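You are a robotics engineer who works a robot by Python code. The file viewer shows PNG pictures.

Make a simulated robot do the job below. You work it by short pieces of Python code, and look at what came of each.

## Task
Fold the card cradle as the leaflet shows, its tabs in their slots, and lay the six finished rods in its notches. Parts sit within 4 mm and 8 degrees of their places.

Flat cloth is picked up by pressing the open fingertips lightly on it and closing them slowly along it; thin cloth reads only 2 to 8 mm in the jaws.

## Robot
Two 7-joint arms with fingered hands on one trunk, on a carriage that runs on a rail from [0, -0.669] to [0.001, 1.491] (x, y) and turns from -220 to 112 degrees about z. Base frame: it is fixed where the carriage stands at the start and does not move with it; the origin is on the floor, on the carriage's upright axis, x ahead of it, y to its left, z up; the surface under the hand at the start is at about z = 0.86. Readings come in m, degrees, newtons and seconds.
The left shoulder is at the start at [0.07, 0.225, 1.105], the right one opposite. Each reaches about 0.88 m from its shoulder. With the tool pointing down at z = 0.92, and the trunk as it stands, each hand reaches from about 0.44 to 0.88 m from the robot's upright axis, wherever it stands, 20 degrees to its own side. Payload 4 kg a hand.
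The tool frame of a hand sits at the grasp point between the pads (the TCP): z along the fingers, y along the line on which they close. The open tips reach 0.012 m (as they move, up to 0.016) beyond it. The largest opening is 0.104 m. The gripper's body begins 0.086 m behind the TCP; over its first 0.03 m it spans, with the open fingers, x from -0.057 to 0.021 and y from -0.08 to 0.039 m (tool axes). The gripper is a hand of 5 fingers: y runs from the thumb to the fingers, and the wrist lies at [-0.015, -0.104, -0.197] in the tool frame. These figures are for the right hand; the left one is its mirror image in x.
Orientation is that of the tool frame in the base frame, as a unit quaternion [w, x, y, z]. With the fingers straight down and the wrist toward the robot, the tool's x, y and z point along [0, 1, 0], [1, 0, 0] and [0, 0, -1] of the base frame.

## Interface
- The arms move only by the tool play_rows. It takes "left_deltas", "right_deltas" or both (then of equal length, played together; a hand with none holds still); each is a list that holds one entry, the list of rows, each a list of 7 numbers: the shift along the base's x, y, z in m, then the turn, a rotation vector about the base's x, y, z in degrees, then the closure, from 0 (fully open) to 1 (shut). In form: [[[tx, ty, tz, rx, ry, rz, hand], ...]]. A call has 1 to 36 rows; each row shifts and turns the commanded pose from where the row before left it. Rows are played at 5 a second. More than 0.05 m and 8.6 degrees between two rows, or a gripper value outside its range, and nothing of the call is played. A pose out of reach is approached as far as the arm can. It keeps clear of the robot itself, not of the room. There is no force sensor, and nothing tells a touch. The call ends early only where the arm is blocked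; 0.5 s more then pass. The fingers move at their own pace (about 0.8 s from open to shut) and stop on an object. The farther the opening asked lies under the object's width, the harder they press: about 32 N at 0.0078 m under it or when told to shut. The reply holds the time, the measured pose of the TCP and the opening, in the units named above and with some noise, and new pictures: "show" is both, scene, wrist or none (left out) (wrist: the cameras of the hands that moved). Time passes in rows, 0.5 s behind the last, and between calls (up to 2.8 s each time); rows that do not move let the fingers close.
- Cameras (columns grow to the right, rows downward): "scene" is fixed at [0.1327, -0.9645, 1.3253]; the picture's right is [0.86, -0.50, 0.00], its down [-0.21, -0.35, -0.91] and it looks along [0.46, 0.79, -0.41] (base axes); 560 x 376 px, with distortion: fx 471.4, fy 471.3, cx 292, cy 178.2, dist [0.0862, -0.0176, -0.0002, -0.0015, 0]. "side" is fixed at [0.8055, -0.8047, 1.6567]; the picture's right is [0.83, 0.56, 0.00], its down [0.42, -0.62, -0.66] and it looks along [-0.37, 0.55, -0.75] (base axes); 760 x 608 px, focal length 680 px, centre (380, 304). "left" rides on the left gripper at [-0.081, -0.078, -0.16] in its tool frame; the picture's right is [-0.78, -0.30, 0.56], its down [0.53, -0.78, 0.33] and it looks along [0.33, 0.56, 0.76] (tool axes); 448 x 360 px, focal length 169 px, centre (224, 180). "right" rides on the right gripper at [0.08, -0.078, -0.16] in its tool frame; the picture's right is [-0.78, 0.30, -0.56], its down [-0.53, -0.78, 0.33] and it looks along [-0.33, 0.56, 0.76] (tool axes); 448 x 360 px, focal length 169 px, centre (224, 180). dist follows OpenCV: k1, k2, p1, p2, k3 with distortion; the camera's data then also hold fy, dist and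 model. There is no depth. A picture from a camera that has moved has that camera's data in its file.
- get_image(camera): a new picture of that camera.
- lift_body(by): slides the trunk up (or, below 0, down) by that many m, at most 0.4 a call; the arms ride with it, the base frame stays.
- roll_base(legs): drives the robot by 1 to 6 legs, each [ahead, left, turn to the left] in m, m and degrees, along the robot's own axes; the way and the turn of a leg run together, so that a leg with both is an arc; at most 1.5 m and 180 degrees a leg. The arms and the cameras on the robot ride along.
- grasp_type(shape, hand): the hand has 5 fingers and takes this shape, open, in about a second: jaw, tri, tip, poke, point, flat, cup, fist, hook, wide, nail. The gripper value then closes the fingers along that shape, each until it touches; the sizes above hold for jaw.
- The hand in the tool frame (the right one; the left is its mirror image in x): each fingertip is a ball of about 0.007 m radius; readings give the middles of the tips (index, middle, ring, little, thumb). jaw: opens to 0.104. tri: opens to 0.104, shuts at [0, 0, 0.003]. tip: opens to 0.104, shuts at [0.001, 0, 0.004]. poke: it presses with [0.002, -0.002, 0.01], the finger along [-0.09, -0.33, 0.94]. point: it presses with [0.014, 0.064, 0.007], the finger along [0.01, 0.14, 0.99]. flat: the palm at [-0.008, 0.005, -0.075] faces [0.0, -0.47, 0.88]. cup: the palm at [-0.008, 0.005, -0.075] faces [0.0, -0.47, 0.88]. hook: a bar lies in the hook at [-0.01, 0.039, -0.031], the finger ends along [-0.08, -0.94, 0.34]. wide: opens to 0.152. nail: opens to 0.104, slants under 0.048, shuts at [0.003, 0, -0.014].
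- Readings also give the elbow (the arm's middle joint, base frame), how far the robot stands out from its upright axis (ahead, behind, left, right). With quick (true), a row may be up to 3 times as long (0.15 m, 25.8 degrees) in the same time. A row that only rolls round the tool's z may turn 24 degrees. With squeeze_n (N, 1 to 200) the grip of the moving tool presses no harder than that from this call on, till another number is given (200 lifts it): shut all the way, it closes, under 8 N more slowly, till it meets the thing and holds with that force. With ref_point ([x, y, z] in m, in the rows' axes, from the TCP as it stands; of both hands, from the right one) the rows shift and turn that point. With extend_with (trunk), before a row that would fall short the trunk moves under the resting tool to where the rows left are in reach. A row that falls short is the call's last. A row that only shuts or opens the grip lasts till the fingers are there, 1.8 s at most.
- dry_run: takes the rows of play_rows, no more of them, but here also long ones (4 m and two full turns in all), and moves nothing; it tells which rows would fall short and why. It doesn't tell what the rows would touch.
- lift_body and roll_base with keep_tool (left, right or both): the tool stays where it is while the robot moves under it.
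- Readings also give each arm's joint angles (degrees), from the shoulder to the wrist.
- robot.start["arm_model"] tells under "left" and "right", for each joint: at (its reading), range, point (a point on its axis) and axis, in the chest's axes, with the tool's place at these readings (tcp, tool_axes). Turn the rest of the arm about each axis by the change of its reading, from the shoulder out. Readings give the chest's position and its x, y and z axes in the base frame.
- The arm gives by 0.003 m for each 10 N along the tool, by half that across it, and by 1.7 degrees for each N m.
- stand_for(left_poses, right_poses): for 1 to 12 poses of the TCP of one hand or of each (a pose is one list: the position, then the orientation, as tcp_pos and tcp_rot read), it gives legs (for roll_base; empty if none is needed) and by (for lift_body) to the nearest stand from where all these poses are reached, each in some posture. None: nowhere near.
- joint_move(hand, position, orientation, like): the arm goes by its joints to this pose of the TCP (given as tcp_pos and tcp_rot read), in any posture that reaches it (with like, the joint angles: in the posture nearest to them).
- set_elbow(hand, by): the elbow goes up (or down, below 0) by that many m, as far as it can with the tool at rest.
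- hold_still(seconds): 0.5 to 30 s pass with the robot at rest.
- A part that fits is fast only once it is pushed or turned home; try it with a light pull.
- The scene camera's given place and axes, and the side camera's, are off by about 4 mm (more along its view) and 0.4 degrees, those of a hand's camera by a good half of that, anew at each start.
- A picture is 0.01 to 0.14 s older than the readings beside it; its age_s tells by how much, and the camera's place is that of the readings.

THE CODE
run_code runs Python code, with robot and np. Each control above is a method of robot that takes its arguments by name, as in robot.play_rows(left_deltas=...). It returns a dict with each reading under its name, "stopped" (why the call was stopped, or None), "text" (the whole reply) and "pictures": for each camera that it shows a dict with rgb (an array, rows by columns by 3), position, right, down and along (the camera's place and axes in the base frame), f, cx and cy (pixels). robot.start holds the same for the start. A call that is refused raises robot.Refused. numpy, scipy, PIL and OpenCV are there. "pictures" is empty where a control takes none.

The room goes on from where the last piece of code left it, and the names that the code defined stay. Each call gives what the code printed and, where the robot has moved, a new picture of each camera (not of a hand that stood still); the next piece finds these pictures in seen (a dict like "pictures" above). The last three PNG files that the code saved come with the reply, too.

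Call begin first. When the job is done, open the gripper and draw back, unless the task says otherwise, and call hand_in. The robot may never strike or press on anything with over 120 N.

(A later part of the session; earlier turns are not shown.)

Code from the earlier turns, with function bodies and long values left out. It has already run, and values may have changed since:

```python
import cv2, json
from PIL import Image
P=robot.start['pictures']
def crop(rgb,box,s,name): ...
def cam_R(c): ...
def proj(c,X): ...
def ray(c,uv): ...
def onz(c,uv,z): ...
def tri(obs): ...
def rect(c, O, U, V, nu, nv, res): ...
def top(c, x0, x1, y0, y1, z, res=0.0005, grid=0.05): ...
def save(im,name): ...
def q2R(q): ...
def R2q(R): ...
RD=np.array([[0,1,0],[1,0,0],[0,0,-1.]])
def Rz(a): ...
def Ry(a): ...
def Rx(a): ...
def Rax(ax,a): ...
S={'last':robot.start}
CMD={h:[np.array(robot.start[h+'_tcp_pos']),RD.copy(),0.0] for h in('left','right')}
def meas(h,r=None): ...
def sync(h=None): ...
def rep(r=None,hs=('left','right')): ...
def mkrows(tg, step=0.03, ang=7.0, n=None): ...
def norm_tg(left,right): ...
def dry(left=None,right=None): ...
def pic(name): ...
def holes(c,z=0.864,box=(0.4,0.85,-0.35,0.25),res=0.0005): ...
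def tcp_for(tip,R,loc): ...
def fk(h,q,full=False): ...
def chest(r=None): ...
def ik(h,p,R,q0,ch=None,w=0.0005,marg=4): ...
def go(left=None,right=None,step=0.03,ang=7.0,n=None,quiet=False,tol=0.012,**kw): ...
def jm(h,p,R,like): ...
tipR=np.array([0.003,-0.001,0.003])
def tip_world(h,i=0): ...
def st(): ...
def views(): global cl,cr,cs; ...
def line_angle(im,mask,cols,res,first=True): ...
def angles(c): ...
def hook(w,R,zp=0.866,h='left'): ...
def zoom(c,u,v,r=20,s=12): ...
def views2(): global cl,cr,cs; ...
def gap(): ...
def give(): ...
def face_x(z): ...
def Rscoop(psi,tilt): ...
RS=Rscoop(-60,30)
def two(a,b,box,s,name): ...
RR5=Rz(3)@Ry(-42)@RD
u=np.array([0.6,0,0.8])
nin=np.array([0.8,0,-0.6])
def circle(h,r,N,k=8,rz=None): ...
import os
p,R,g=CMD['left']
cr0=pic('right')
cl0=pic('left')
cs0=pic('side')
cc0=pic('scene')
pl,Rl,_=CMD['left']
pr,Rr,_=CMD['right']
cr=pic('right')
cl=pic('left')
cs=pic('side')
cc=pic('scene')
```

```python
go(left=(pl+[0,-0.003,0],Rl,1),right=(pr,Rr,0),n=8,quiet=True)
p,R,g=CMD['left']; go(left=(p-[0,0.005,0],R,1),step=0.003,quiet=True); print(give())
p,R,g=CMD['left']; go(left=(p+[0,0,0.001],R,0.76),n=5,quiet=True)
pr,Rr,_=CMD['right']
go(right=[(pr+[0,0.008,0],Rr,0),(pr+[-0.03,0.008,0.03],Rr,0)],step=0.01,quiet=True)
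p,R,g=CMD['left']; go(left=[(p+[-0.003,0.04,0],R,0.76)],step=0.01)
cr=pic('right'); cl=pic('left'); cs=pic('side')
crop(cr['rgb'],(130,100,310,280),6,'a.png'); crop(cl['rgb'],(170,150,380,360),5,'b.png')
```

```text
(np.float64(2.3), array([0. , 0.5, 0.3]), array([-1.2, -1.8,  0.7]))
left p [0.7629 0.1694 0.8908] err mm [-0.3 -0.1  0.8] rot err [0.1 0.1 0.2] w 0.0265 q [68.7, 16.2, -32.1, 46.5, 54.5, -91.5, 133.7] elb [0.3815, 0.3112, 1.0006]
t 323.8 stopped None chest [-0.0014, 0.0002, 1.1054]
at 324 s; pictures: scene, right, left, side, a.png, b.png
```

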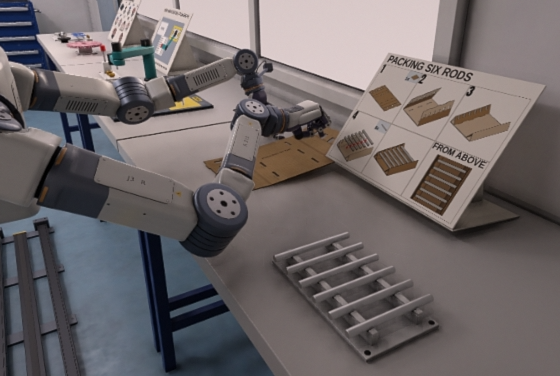

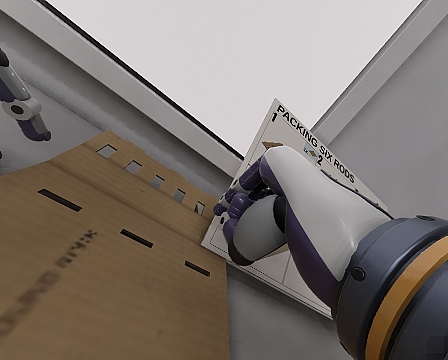

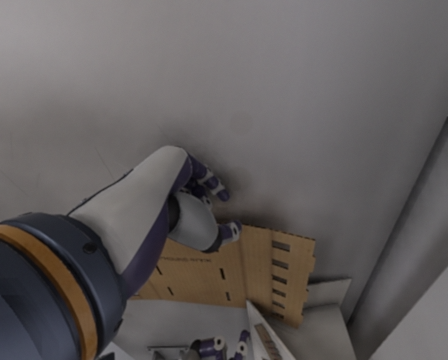

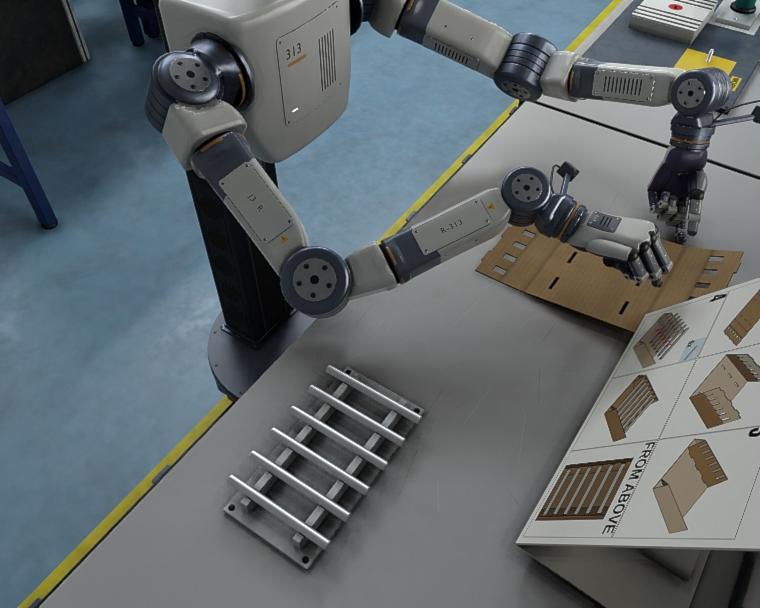

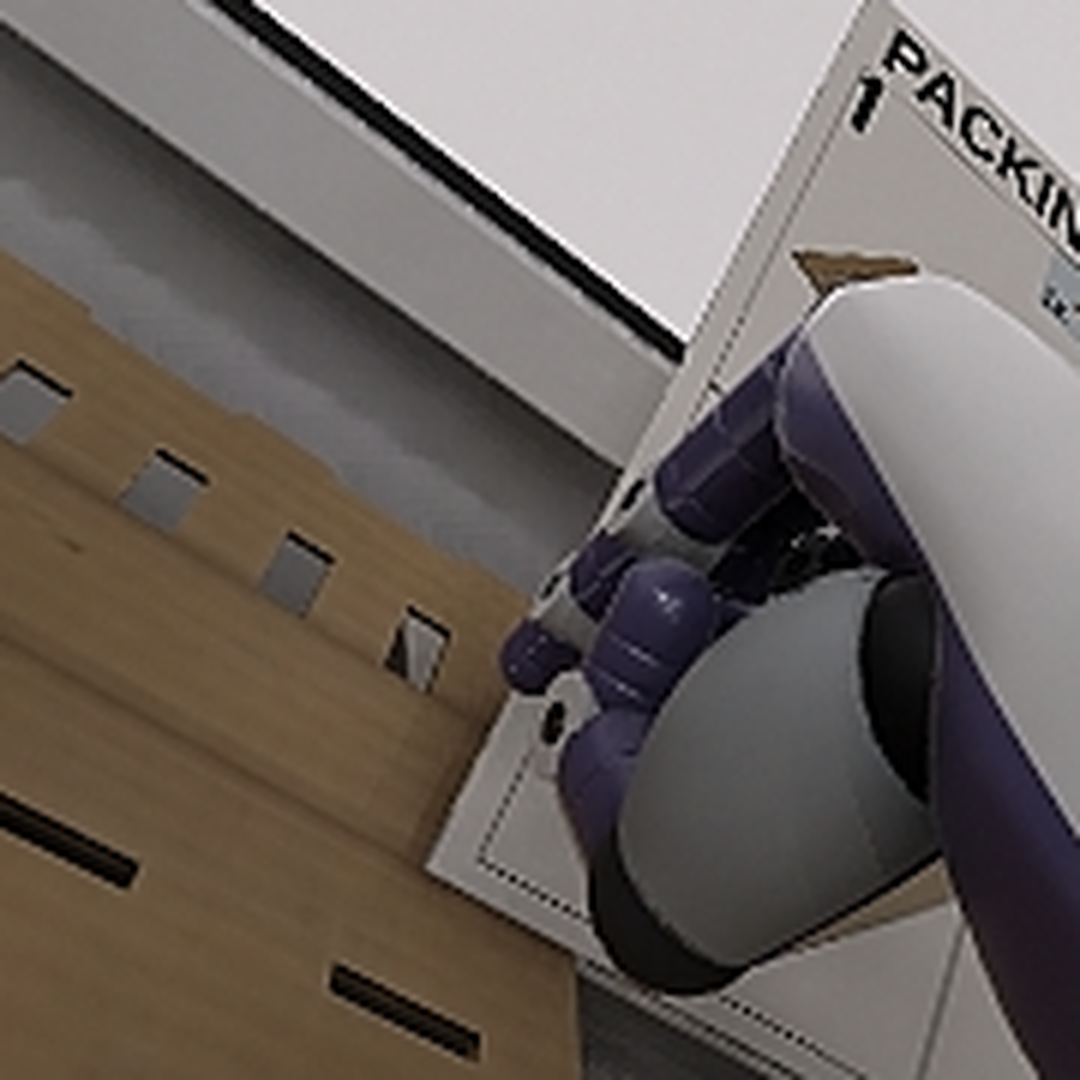

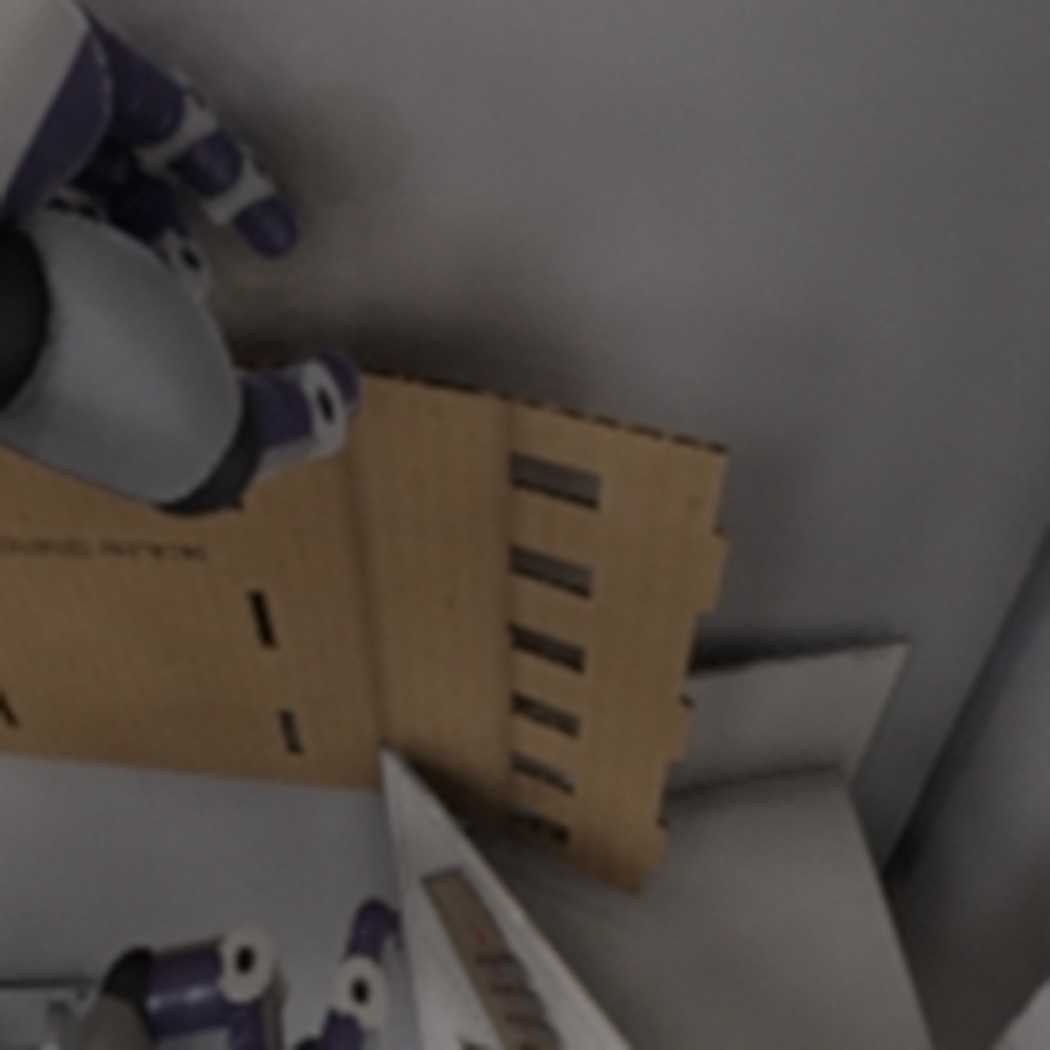

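```python
RR6=Rz(3)@Ry(-22)@RD
Cn=tri([(cr,(130+425/6,100+866/6)),(cl,(170+384/5,150+745/5))]); print(Cn)
C=Cn[0]
tip=np.array([C[0]-0.011,C[1]-0.02,0.905])
go(right=[(tcp_for(tip+[-0.005,0,0.03],RR6,tipR),RR6,0),(tcp_for(tip,RR6,tipR),RR6,0)],step=0.01,quiet=True)
cl0=pic('left'); cs0=pic('side')
for i in range(10):
    p,R,g=CMD['right']; go(right=(p-[0,0,0.003],R,0),n=2,quiet=True)
    e=(meas('right')[0]-CMD['right'][0])*1000
    print(i,np.round(tip_world('right'),4),np.round(e,1),S['last']['chest position'])
    if e[2]>10: break
cl=pic('left'); cs=pic('side')
two(cl0,cl,(170,160,380,360),3.5,'b.png'); two(cs0,cs,(470,180,760,600),2.5,'c.png')
```

```text
(array([ 0.76745202, -0.03906746,  0.88653296]), [array([-0.7,  0.6]), array([0.3, 0.7])])
0 [ 0.7569 -0.0608  0.9025] [-0.2 -0.7 -0.4] [-0.0014, 0.0003, 1.105]
1 [ 0.7559 -0.0614  0.901 ] [-1.2 -1.3  1.1] [-0.0014, 0.0003, 1.105]
2 [ 0.7567 -0.0606  0.8956] [-0.4 -0.5 -1.3] [-0.0014, 0.0003, 1.105]
3 [ 0.7555 -0.0608  0.8935] [-1.6 -0.7 -0.4] [-0.0014, 0.0003, 1.105]
4 [ 0.7566 -0.0602  0.8897] [-0.5 -0.1 -1.2] [-0.0013, 0.0003, 1.1049]
5 [ 0.7572 -0.0606  0.8938] [ 1.1 -0.6  6.2] [-0.0013, 0.0002, 1.1051]
6 [ 0.7554 -0.0598  0.8892] [-0.8 -0.6  4.1] [-0.001, 0.0, 1.1051]
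7 [ 0.755  -0.0603  0.8891] [-2.3 -0.2  7.7] [-0.0013, -0.0002, 1.1056]
8 [ 0.7547 -0.0602  0.8888] [-2.6 -0.1 10.4] [-0.0036, -0.0001, 1.1058]
at 333 s; pictures: scene, right, side, b.png, c.png
```

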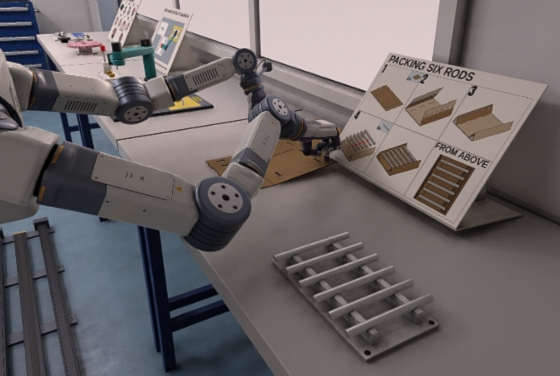

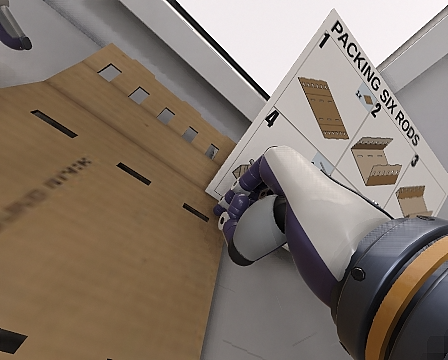

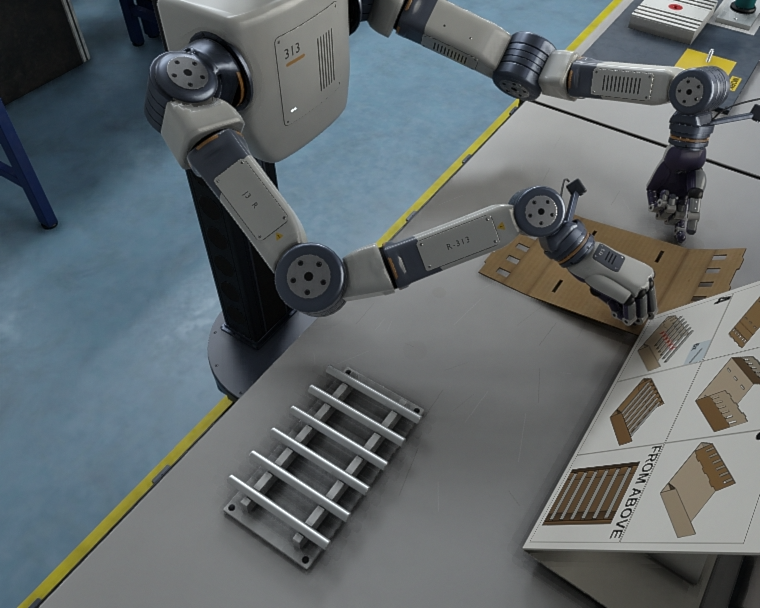

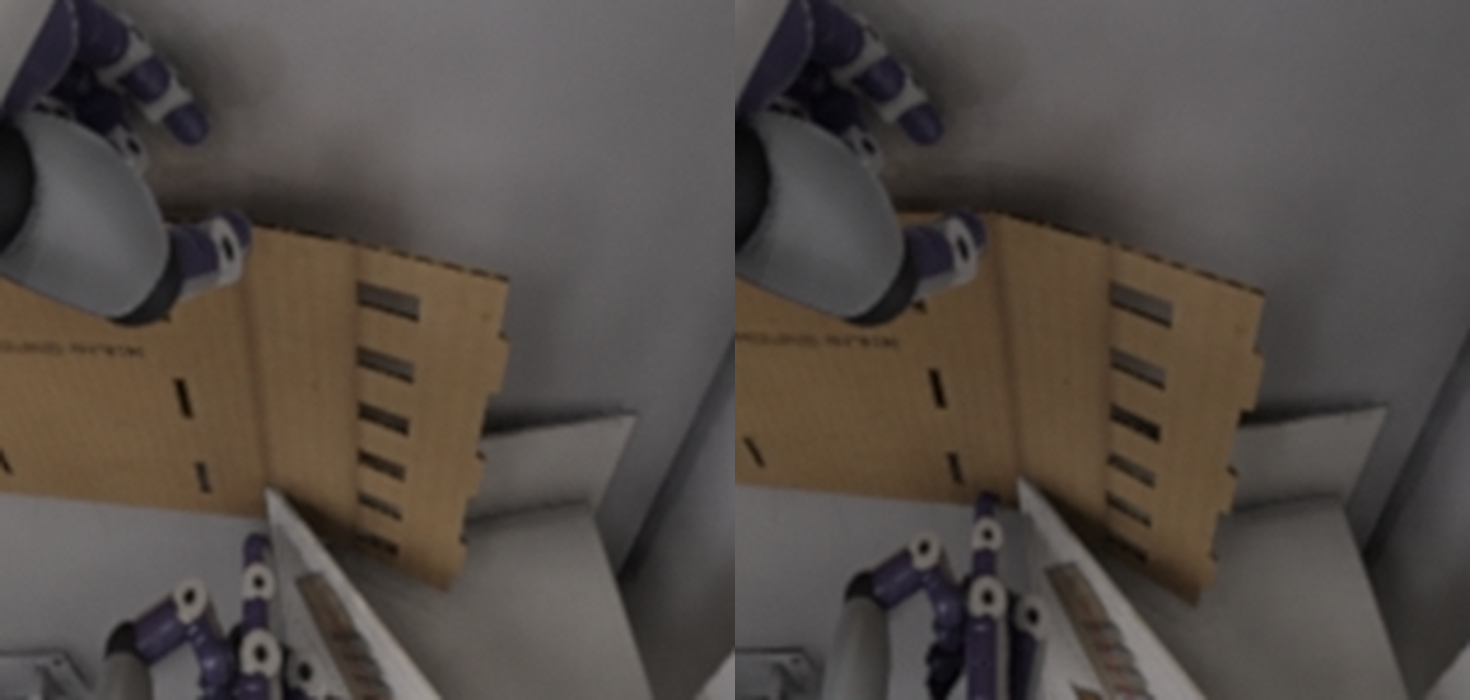

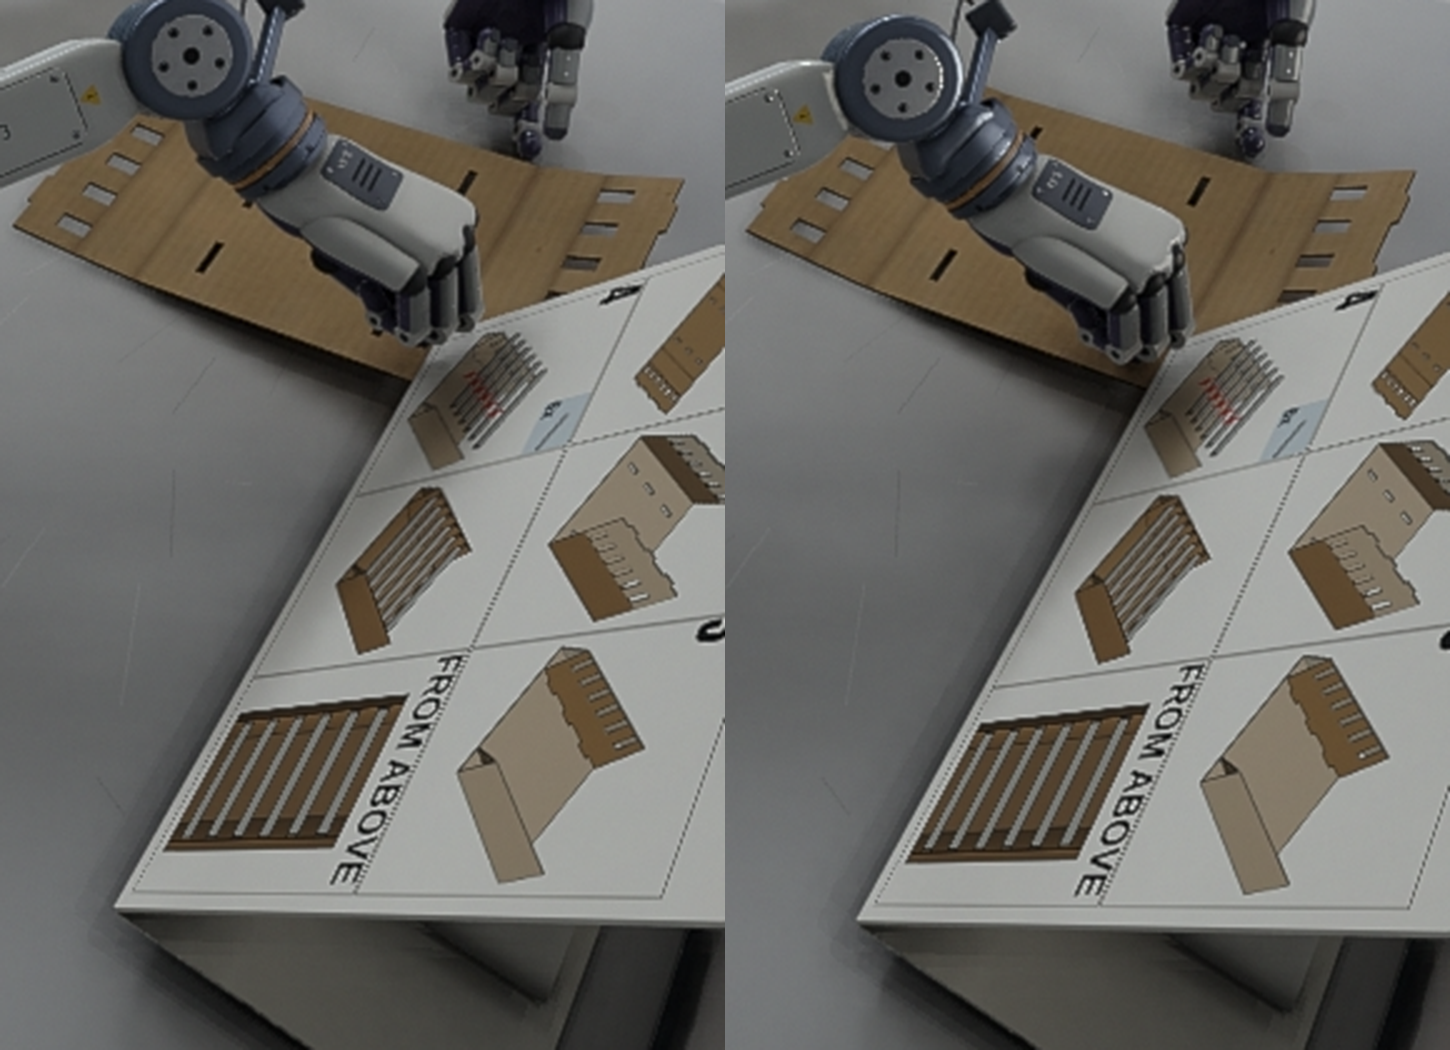

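```python
ims=[]
for i in range(6):
    S['last']=robot.hold_still(seconds=1.0)
    c=pic('right'); ims.append(c)
    e=(meas('right')[0]-CMD['right'][0])*1000
    print(i,np.round(tip_world('right'),4),np.round(e,1),S['last']['time_s'])
def strip(cs_,box,s,name,ncol=3):
    a=[np.array(Image.fromarray(c['rgb']).crop(box).resize((int((box[2]-box[0])*s),int((box[3]-box[1])*s)),Image.LANCZOS)) for c in cs_]
    while len(a)%ncol: a.append(a[0]*0)
    save(np.vstack([np.hstack(a[i:i+ncol]) for i in range(0,len(a),ncol)]),name)
strip(ims,(90,40,260,250),3,'a.png')
g=[cv2.cvtColor(c['rgb'],cv2.COLOR_RGB2GRAY).astype(np.float32) for c in ims]
def shift(a,b,box):
    x0,y0,x1,y1=box
    W=np.eye(2,3,dtype=np.float32)
    try: _,W=cv2.findTransformECC(a[y0:y1,x0:x1],b[y0:y1,x0:x1],W,cv2.MOTION_TRANSLATION,(3,50,1e-5),None,3)
    except Exception as ex: return None
    return np.round(W[:,2],2)
for k in range(1,6): print([shift(g[0],g[k],b) for b in[(90,55,135,95),(110,155,160,190),(290,30,380,130)]])
```

```text
0 [ 0.7547 -0.0593  0.8889] [-3.2  0.5  9.7] 334.1
1 [ 0.7548 -0.0593  0.8888] [-3.1  0.5  9.6] 335.1
2 [ 0.7548 -0.0593  0.8888] [-3.1  0.5  9.6] 336.1
3 [ 0.7547 -0.0591  0.8882] [-2.8  0.5 10.2] 337.1
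4 [ 0.7546 -0.0591  0.888 ] [-2.9  0.5 10. ] 338.1
5 [ 0.7544 -0.059   0.8879] [-3.1  0.6  9.9] 339.1
[array([ 0.06, -0.09], dtype=float32), array([ 0.03, -0.  ], dtype=float32), array([ 0.08, -0.01], dtype=float32)]
[array([ 0.08, -0.13], dtype=float32), array([ 0.05, -0.04], dtype=float32), array([ 0.17, -0.06], dtype=float32)]
[array([-0.35, -0.41], dtype=float32), array([-0.38,  0.08], dtype=float32), array([ 0.78, -0.37], dtype=float32)]
[array([-0.07, -0.67], dtype=float32), array([-0.07, -0.27], dtype=float32), array([ 0.85, -0.47], dtype=float32)]
[array([ 0.33, -0.72], dtype=float32), array([ 0.28, -0.39], dtype=float32), array([ 1.  , -0.45], dtype=float32)]
at 339 s; pictures: scene, side, a.png
```

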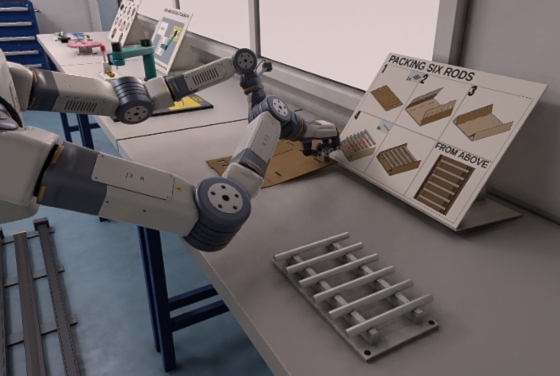

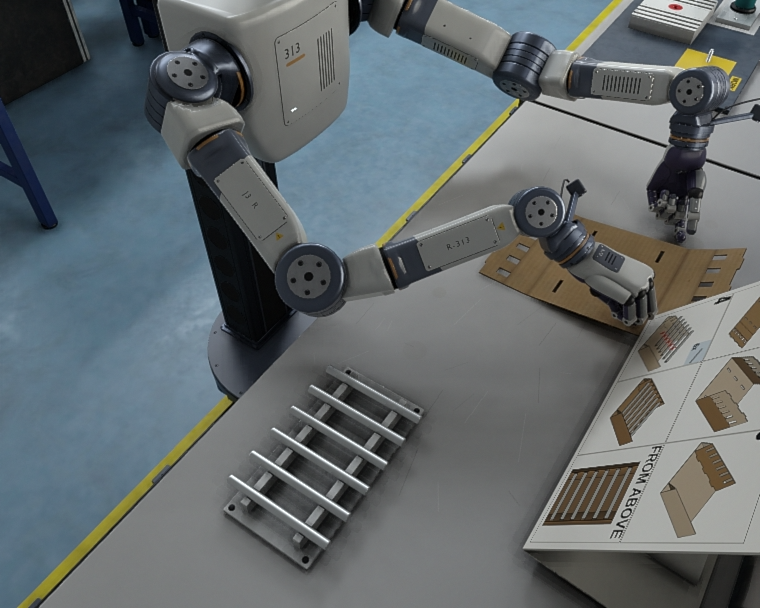

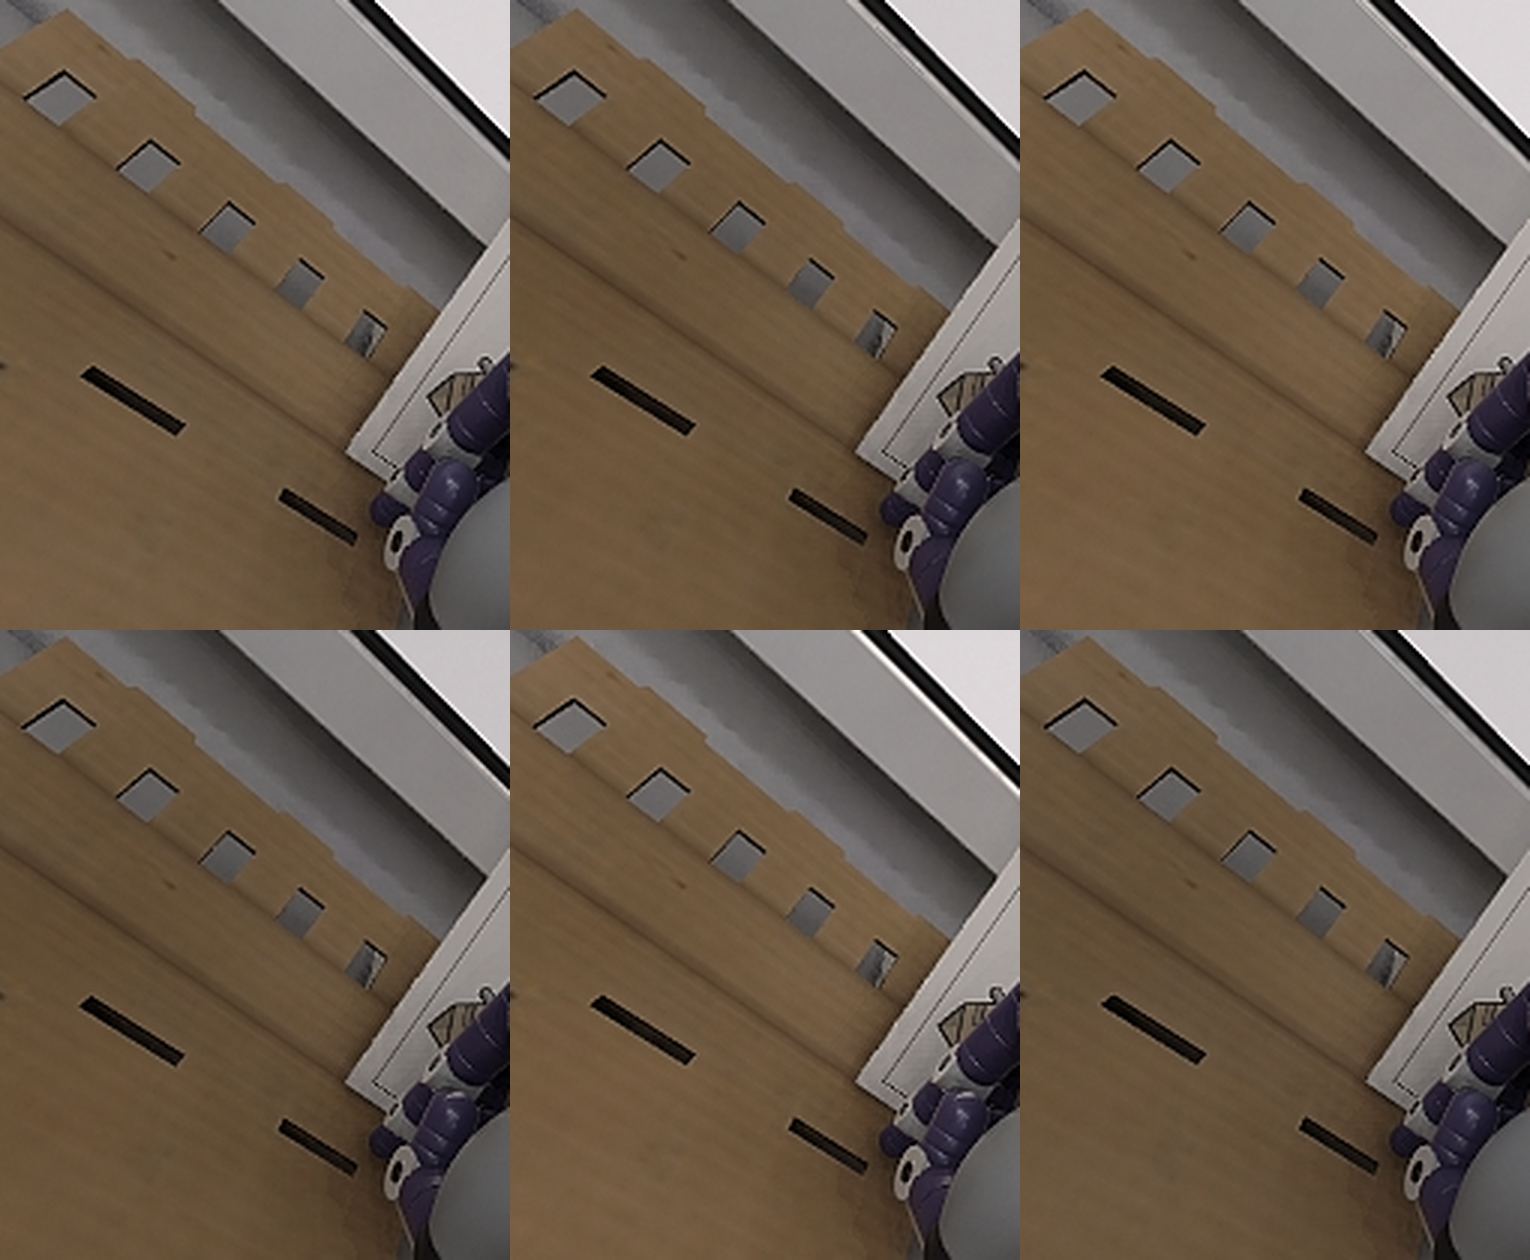

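```python
ims=[pic('left')]
for i in range(6):
    p,R,g=CMD['right']; go(right=(p-[0,0,0.002],R,0),n=2,quiet=True,tol=0.025)
    e=(meas('right')[0]-CMD['right'][0])*1000
    print(i,np.round(tip_world('right'),4),np.round(e,1),S['last']['right_fingertips'][0],S['last']['chest position'],np.round(CMD['right'][0],4))
    ims.append(pic('left'))
    if e[2]>16.5: break
strip(ims[:1]+ims[-5:],(190,190,350,350),3.3,'a.png')
```

```text
0 [ 0.7558 -0.0591  0.8867] [-3.4  0.5 10.6] [0.0023, 0.0015, 0.004] [-0.0036, 0.0001, 1.1056] [ 0.7564 -0.0621  0.8792]
1 [ 0.7565 -0.0596  0.8867] [-3.7  0.5 12.4] [0.0018, 0.0025, 0.0042] [-0.0039, 0.0002, 1.1056] [ 0.7564 -0.0621  0.8772]
2 [ 0.7566 -0.0595  0.8866] [-3.6  0.6 14.3] [0.0018, 0.0025, 0.0042] [-0.0038, -0.0015, 1.1045] [ 0.7564 -0.0621  0.8752]
3 [ 0.7566 -0.0595  0.8864] [-3.7  0.6 16.1] [0.0018, 0.0025, 0.0042] [-0.0042, -0.0007, 1.1044] [ 0.7564 -0.0621  0.8732]
4 [ 0.7573 -0.0592  0.8859] [-3.   0.9 17.5] [0.0018, 0.0025, 0.0042] [-0.0044, -0.0007, 1.1044] [ 0.7564 -0.0621  0.8712]
at 343 s; pictures: scene, side, a.png
```

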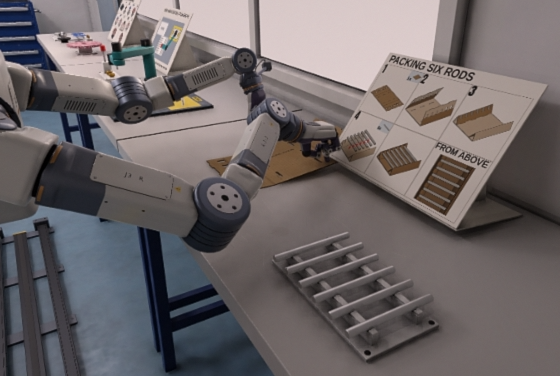

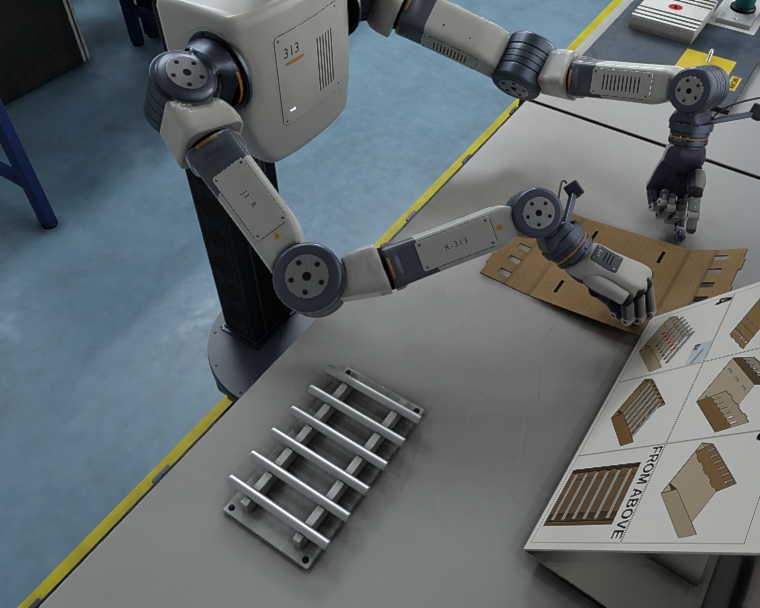

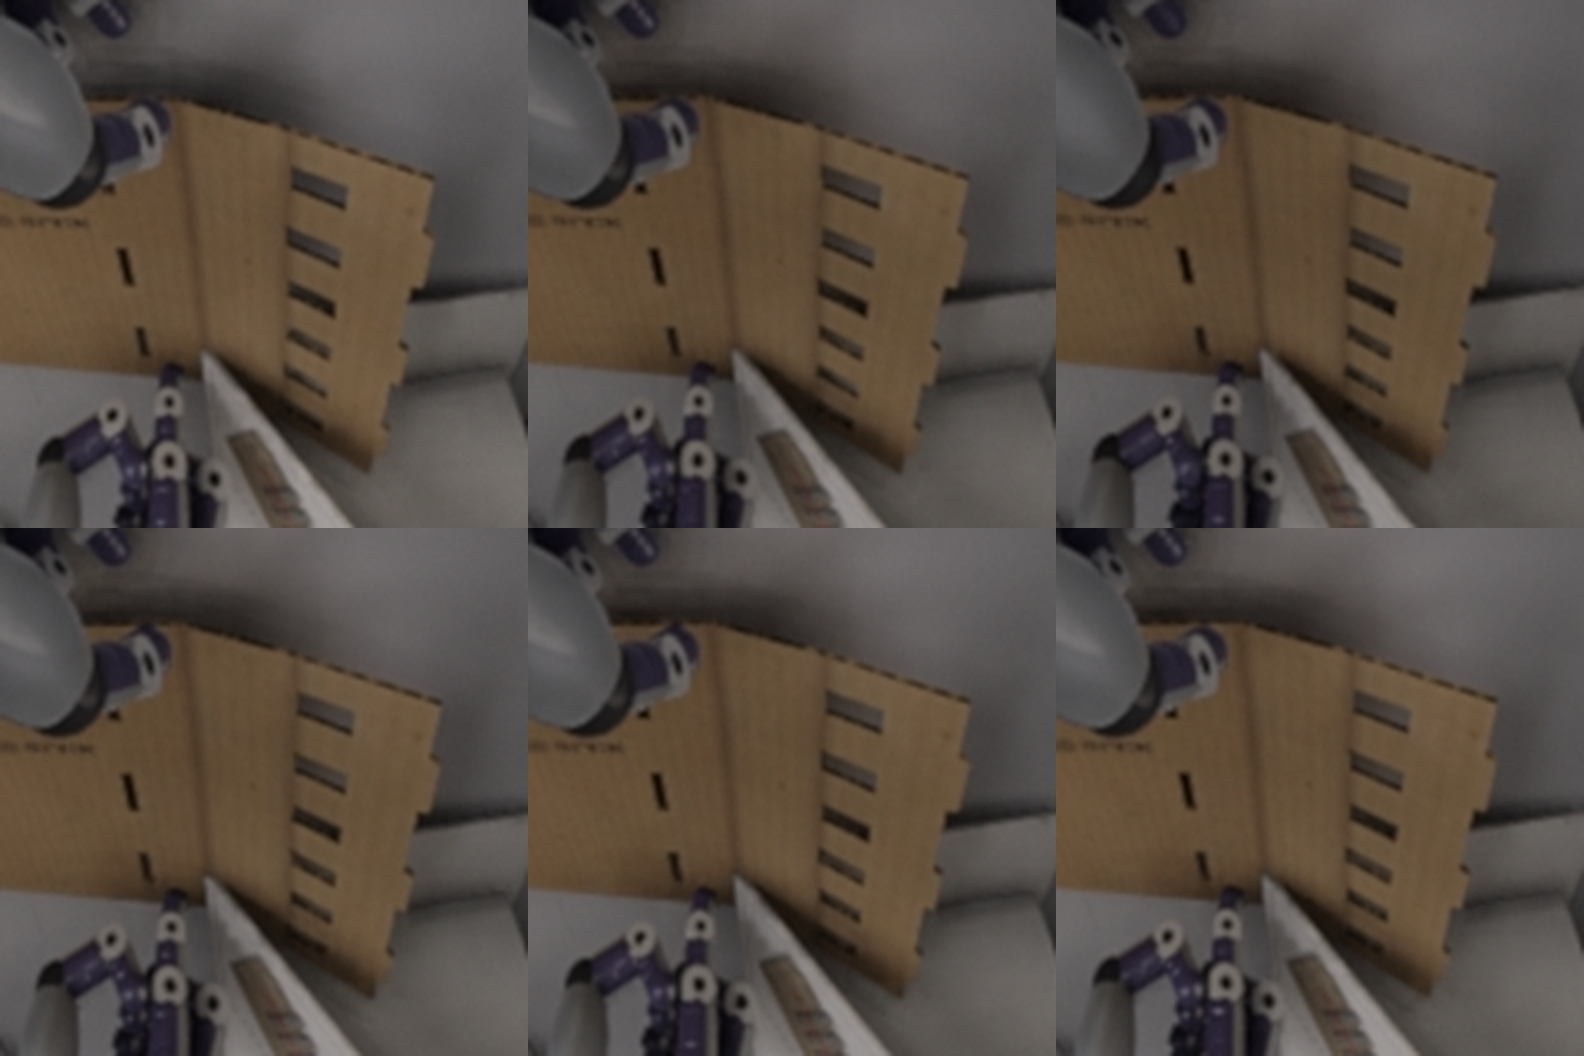

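```python
p,R,g=CMD['right']; go(right=([p[0],p[1],0.902],R,0),step=0.004,quiet=True,tol=0.025)
ims=[pic('left')]
for i in range(14):
    p,R,g=CMD['right']; go(right=(p-[0,0,0.0012],R,0),n=1,quiet=True,tol=0.025)
    e=(meas('right')[0]-CMD['right'][0])*1000
    print(i,np.round(tip_world('right'),4),np.round(e,1),np.round(CMD['right'][0][2],4))
    if i%3==1: ims.append(pic('left'))
strip(ims[:6],(190,190,350,350),3.3,'a.png')
```

```text
0 [ 0.755  -0.0598  0.8982] [-1.3 -0.  -0.3] 0.9008
1 [ 0.7563 -0.0606  0.897 ] [-0.  -0.8 -0.3] 0.8996
2 [ 0.7547 -0.0601  0.8962] [-1.6 -0.3  0.1] 0.8984
3 [ 0.7561 -0.0612  0.8944] [-0.2 -1.4 -0.5] 0.8972
4 [ 0.7551 -0.0603  0.8935] [-1.2 -0.5 -0.2] 0.896
5 [ 0.7571 -0.0608  0.892 ] [ 0.8 -1.  -0.5] 0.8948
6 [ 0.7563 -0.0608  0.8903] [-0. -1. -1.] 0.8936
7 [ 0.7551 -0.0602  0.8899] [-1.2 -0.4 -0.2] 0.8924
8 [ 0.7582 -0.0603  0.8935] [-0.2 -0.6  5.1] 0.8912
9 [ 0.7562 -0.0601  0.8877] [-0.9  0.1  1.4] 0.89
10 [ 0.757  -0.0598  0.8896] [-1.4 -0.4  3.3] 0.8888
11 [ 0.7574 -0.0595  0.8894] [-0.4  0.2  4.2] 0.8876
12 [ 0.7571 -0.0593  0.8896] [-0.7  0.4  5.6] 0.8864
13 [ 0.7575 -0.059   0.8894] [-1.3  0.5  6.5] 0.8852
at 353 s; pictures: scene, side, a.png
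```

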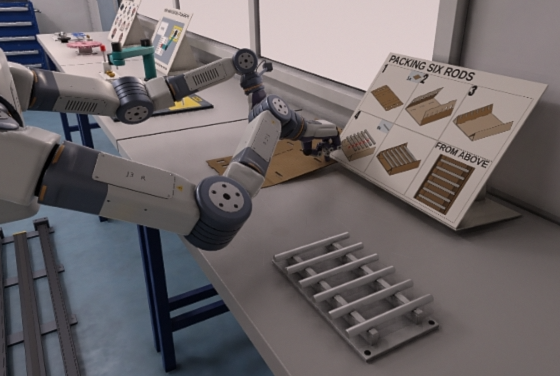

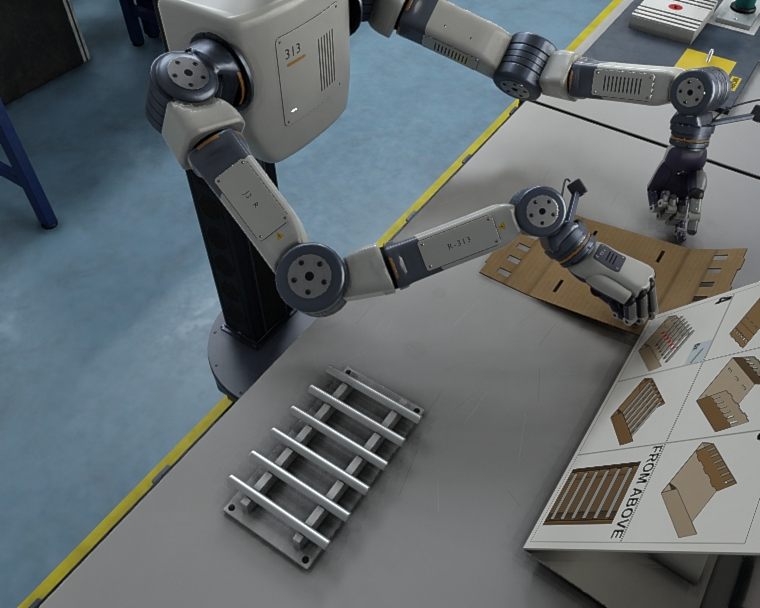

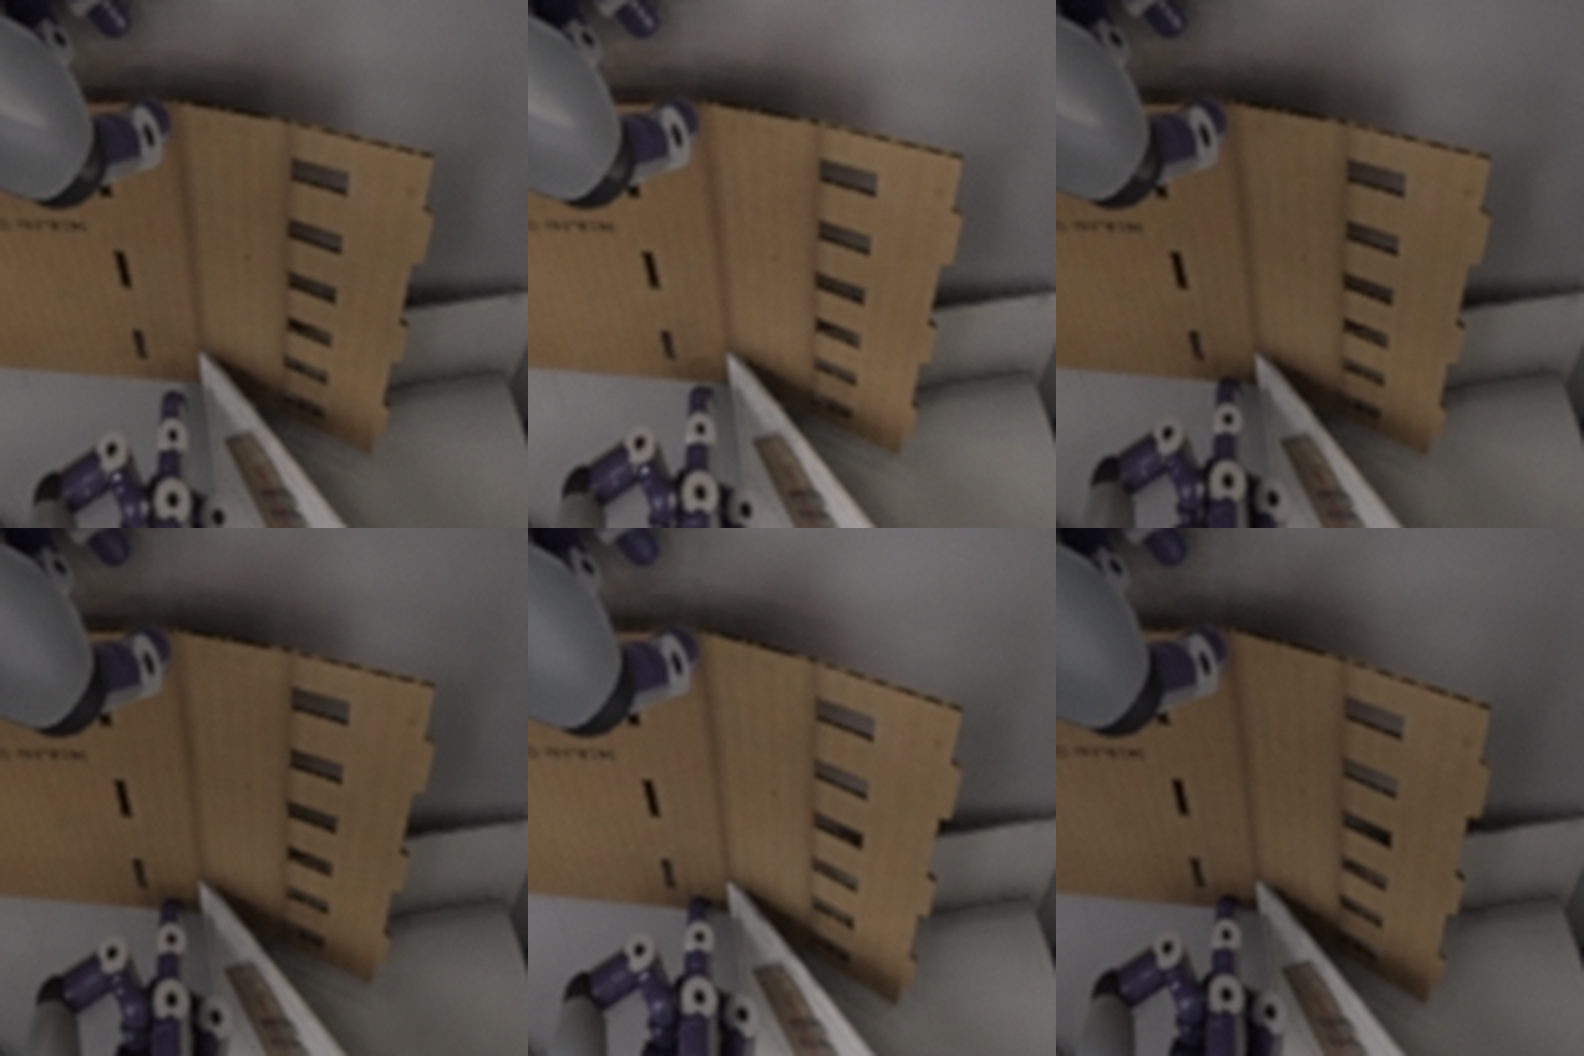

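```python
p,R,g=CMD['right']; go(right=([p[0]-0.005,p[1],0.93],R,0),step=0.008,quiet=True,tol=0.025)
go(right=(tcp_for([0.765,-0.02,0.945],RR5,tipR),RR5,0),quiet=True)
S['last']=robot.hold_still(seconds=0.5)
cr=pic('right'); cl=pic('left'); cs=pic('side')
g0=np.array([0.772,-0.039,0.887])
pts=[np.round(proj(c,g0)).astype(int) for c in(cr,cl,cs)]
g1=np.array([0.775,0.139,0.887]); pts1=[np.round(proj(c,g1)).astype(int) for c in(cr,cl,cs)]
save(np.vstack([np.hstack([zoom(c,*q,20,12) for c,q in zip((cr,cl,cs),pp)]) for pp in(pts,pts1)]),'a.png')
```

```text
at 356 s; pictures: scene, right, side, a.png
```

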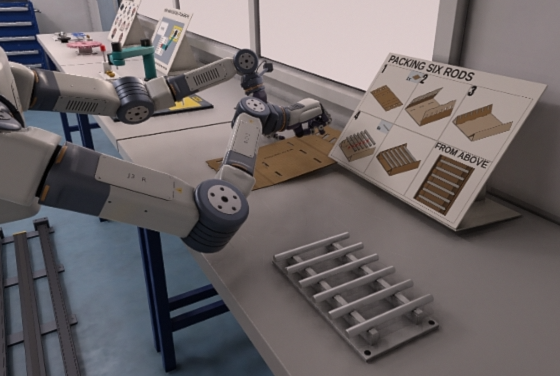

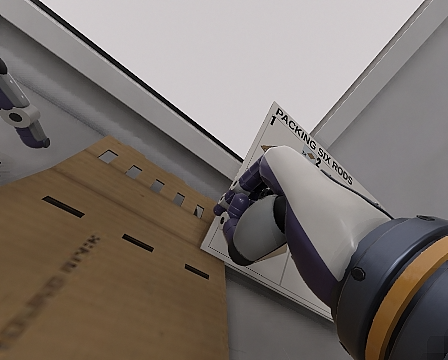

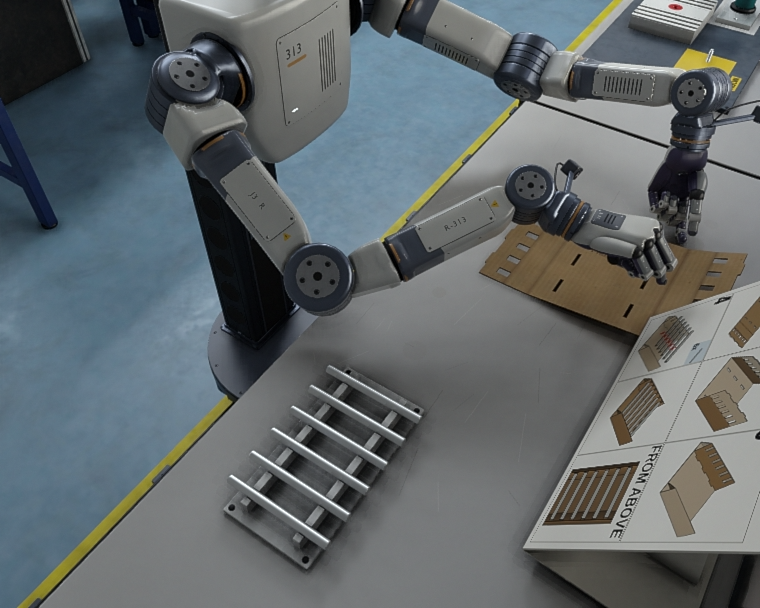

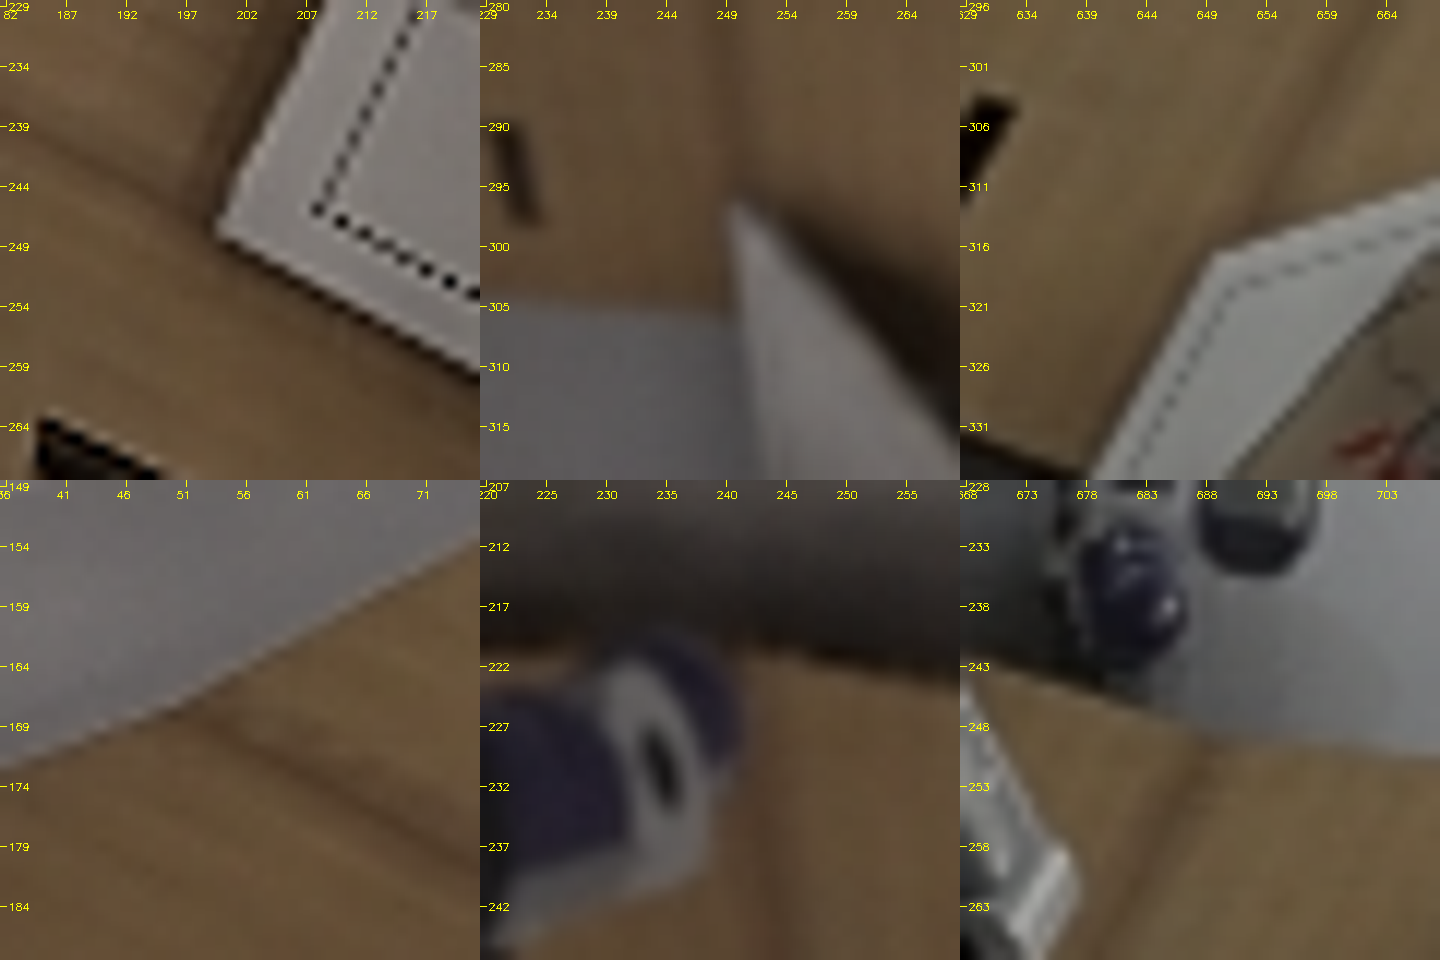

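```python
Cn=tri([(cr,(199.3,248)),(cl,(249.5,296)),(cs,(649.5,316.7))]); E=tri([(cr,(50.5,167.2)),(cl,(241,220.7)),(cs,(688.5,249))]); print(Cn,E)
C=Cn[0]; E=E[0]
pin=E+[-0.007,-0.024,0.0015]
go(left=([pin[0],pin[1]-0.002,0.8895],RS,0.76),step=0.01,quiet=True)
go(left=(pin,RS,0.97),n=6,quiet=True,squeeze_n=200)
go(left=(None,None,1.0)); S['last']=robot.hold_still(seconds=0.5); rep(hs=['left'])
tip=C+0.030*u+0.006*nin+[0,0.012,0]; print(tip)
go(right=[(tcp_for(tip-0.025*nin,RR5,tipR),RR5,0),(tcp_for(tip,RR5,tipR),RR5,0)],step=0.008)
cr=pic('right'); cl=pic('left')
crop(cr['rgb'],(20,80,290,300),4,'a.png'); crop(cl['rgb'],(170,160,380,360),5,'b.png')
```

```text
(array([ 0.77326533, -0.03552125,  0.8839201 ]), [array([-0.8,  0.8]), array([0.4, 0.8]), array([ 0.1, -0. ])]) (array([0.77702505, 0.14485375, 0.88264525]), [array([-0.5,  1.3]), array([0.2, 0.3]), array([ 0.5, -0.6])])
left p [0.7699 0.1207 0.8853] err mm [-0.1 -0.2  1.2] rot err [-0.3 -0.2  0.2] w 0.0076 q [69.6, 11.0, -32.8, 43.4, 52.3, -89.0, 135.9] elb [0.3918, 0.2791, 1.0064]
t 361.9 stopped None chest [0.0003, -0.0001, 1.1053]
left p [0.7699 0.1208 0.8853] err mm [-0.1 -0.1  1.2] rot err [-0.3 -0.2  0.2] w 0.0076 q [69.5, 11.0, -32.8, 43.5, 52.3, -89.0, 135.9] elb [0.3918, 0.2791, 1.0064]
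t 362.4 stopped None chest [0.0003, -0.0, 1.1053]
[ 0.79606533 -0.02352125  0.9043201 ]
right p [ 0.7945 -0.0258  0.9075] err mm [-0.5  0.8  0.3] rot err [-0.  -0.2  0. ] w 0.0 q [59.0, 12.0, -59.4, 71.9, -12.9, -49.4, 67.0] elb [0.3628, -0.2765, 0.9418]
t 364.4 stopped None chest [0.0002, -0.0, 1.1053]
at 364 s; pictures: scene, right, left, side, a.png, b.png
```

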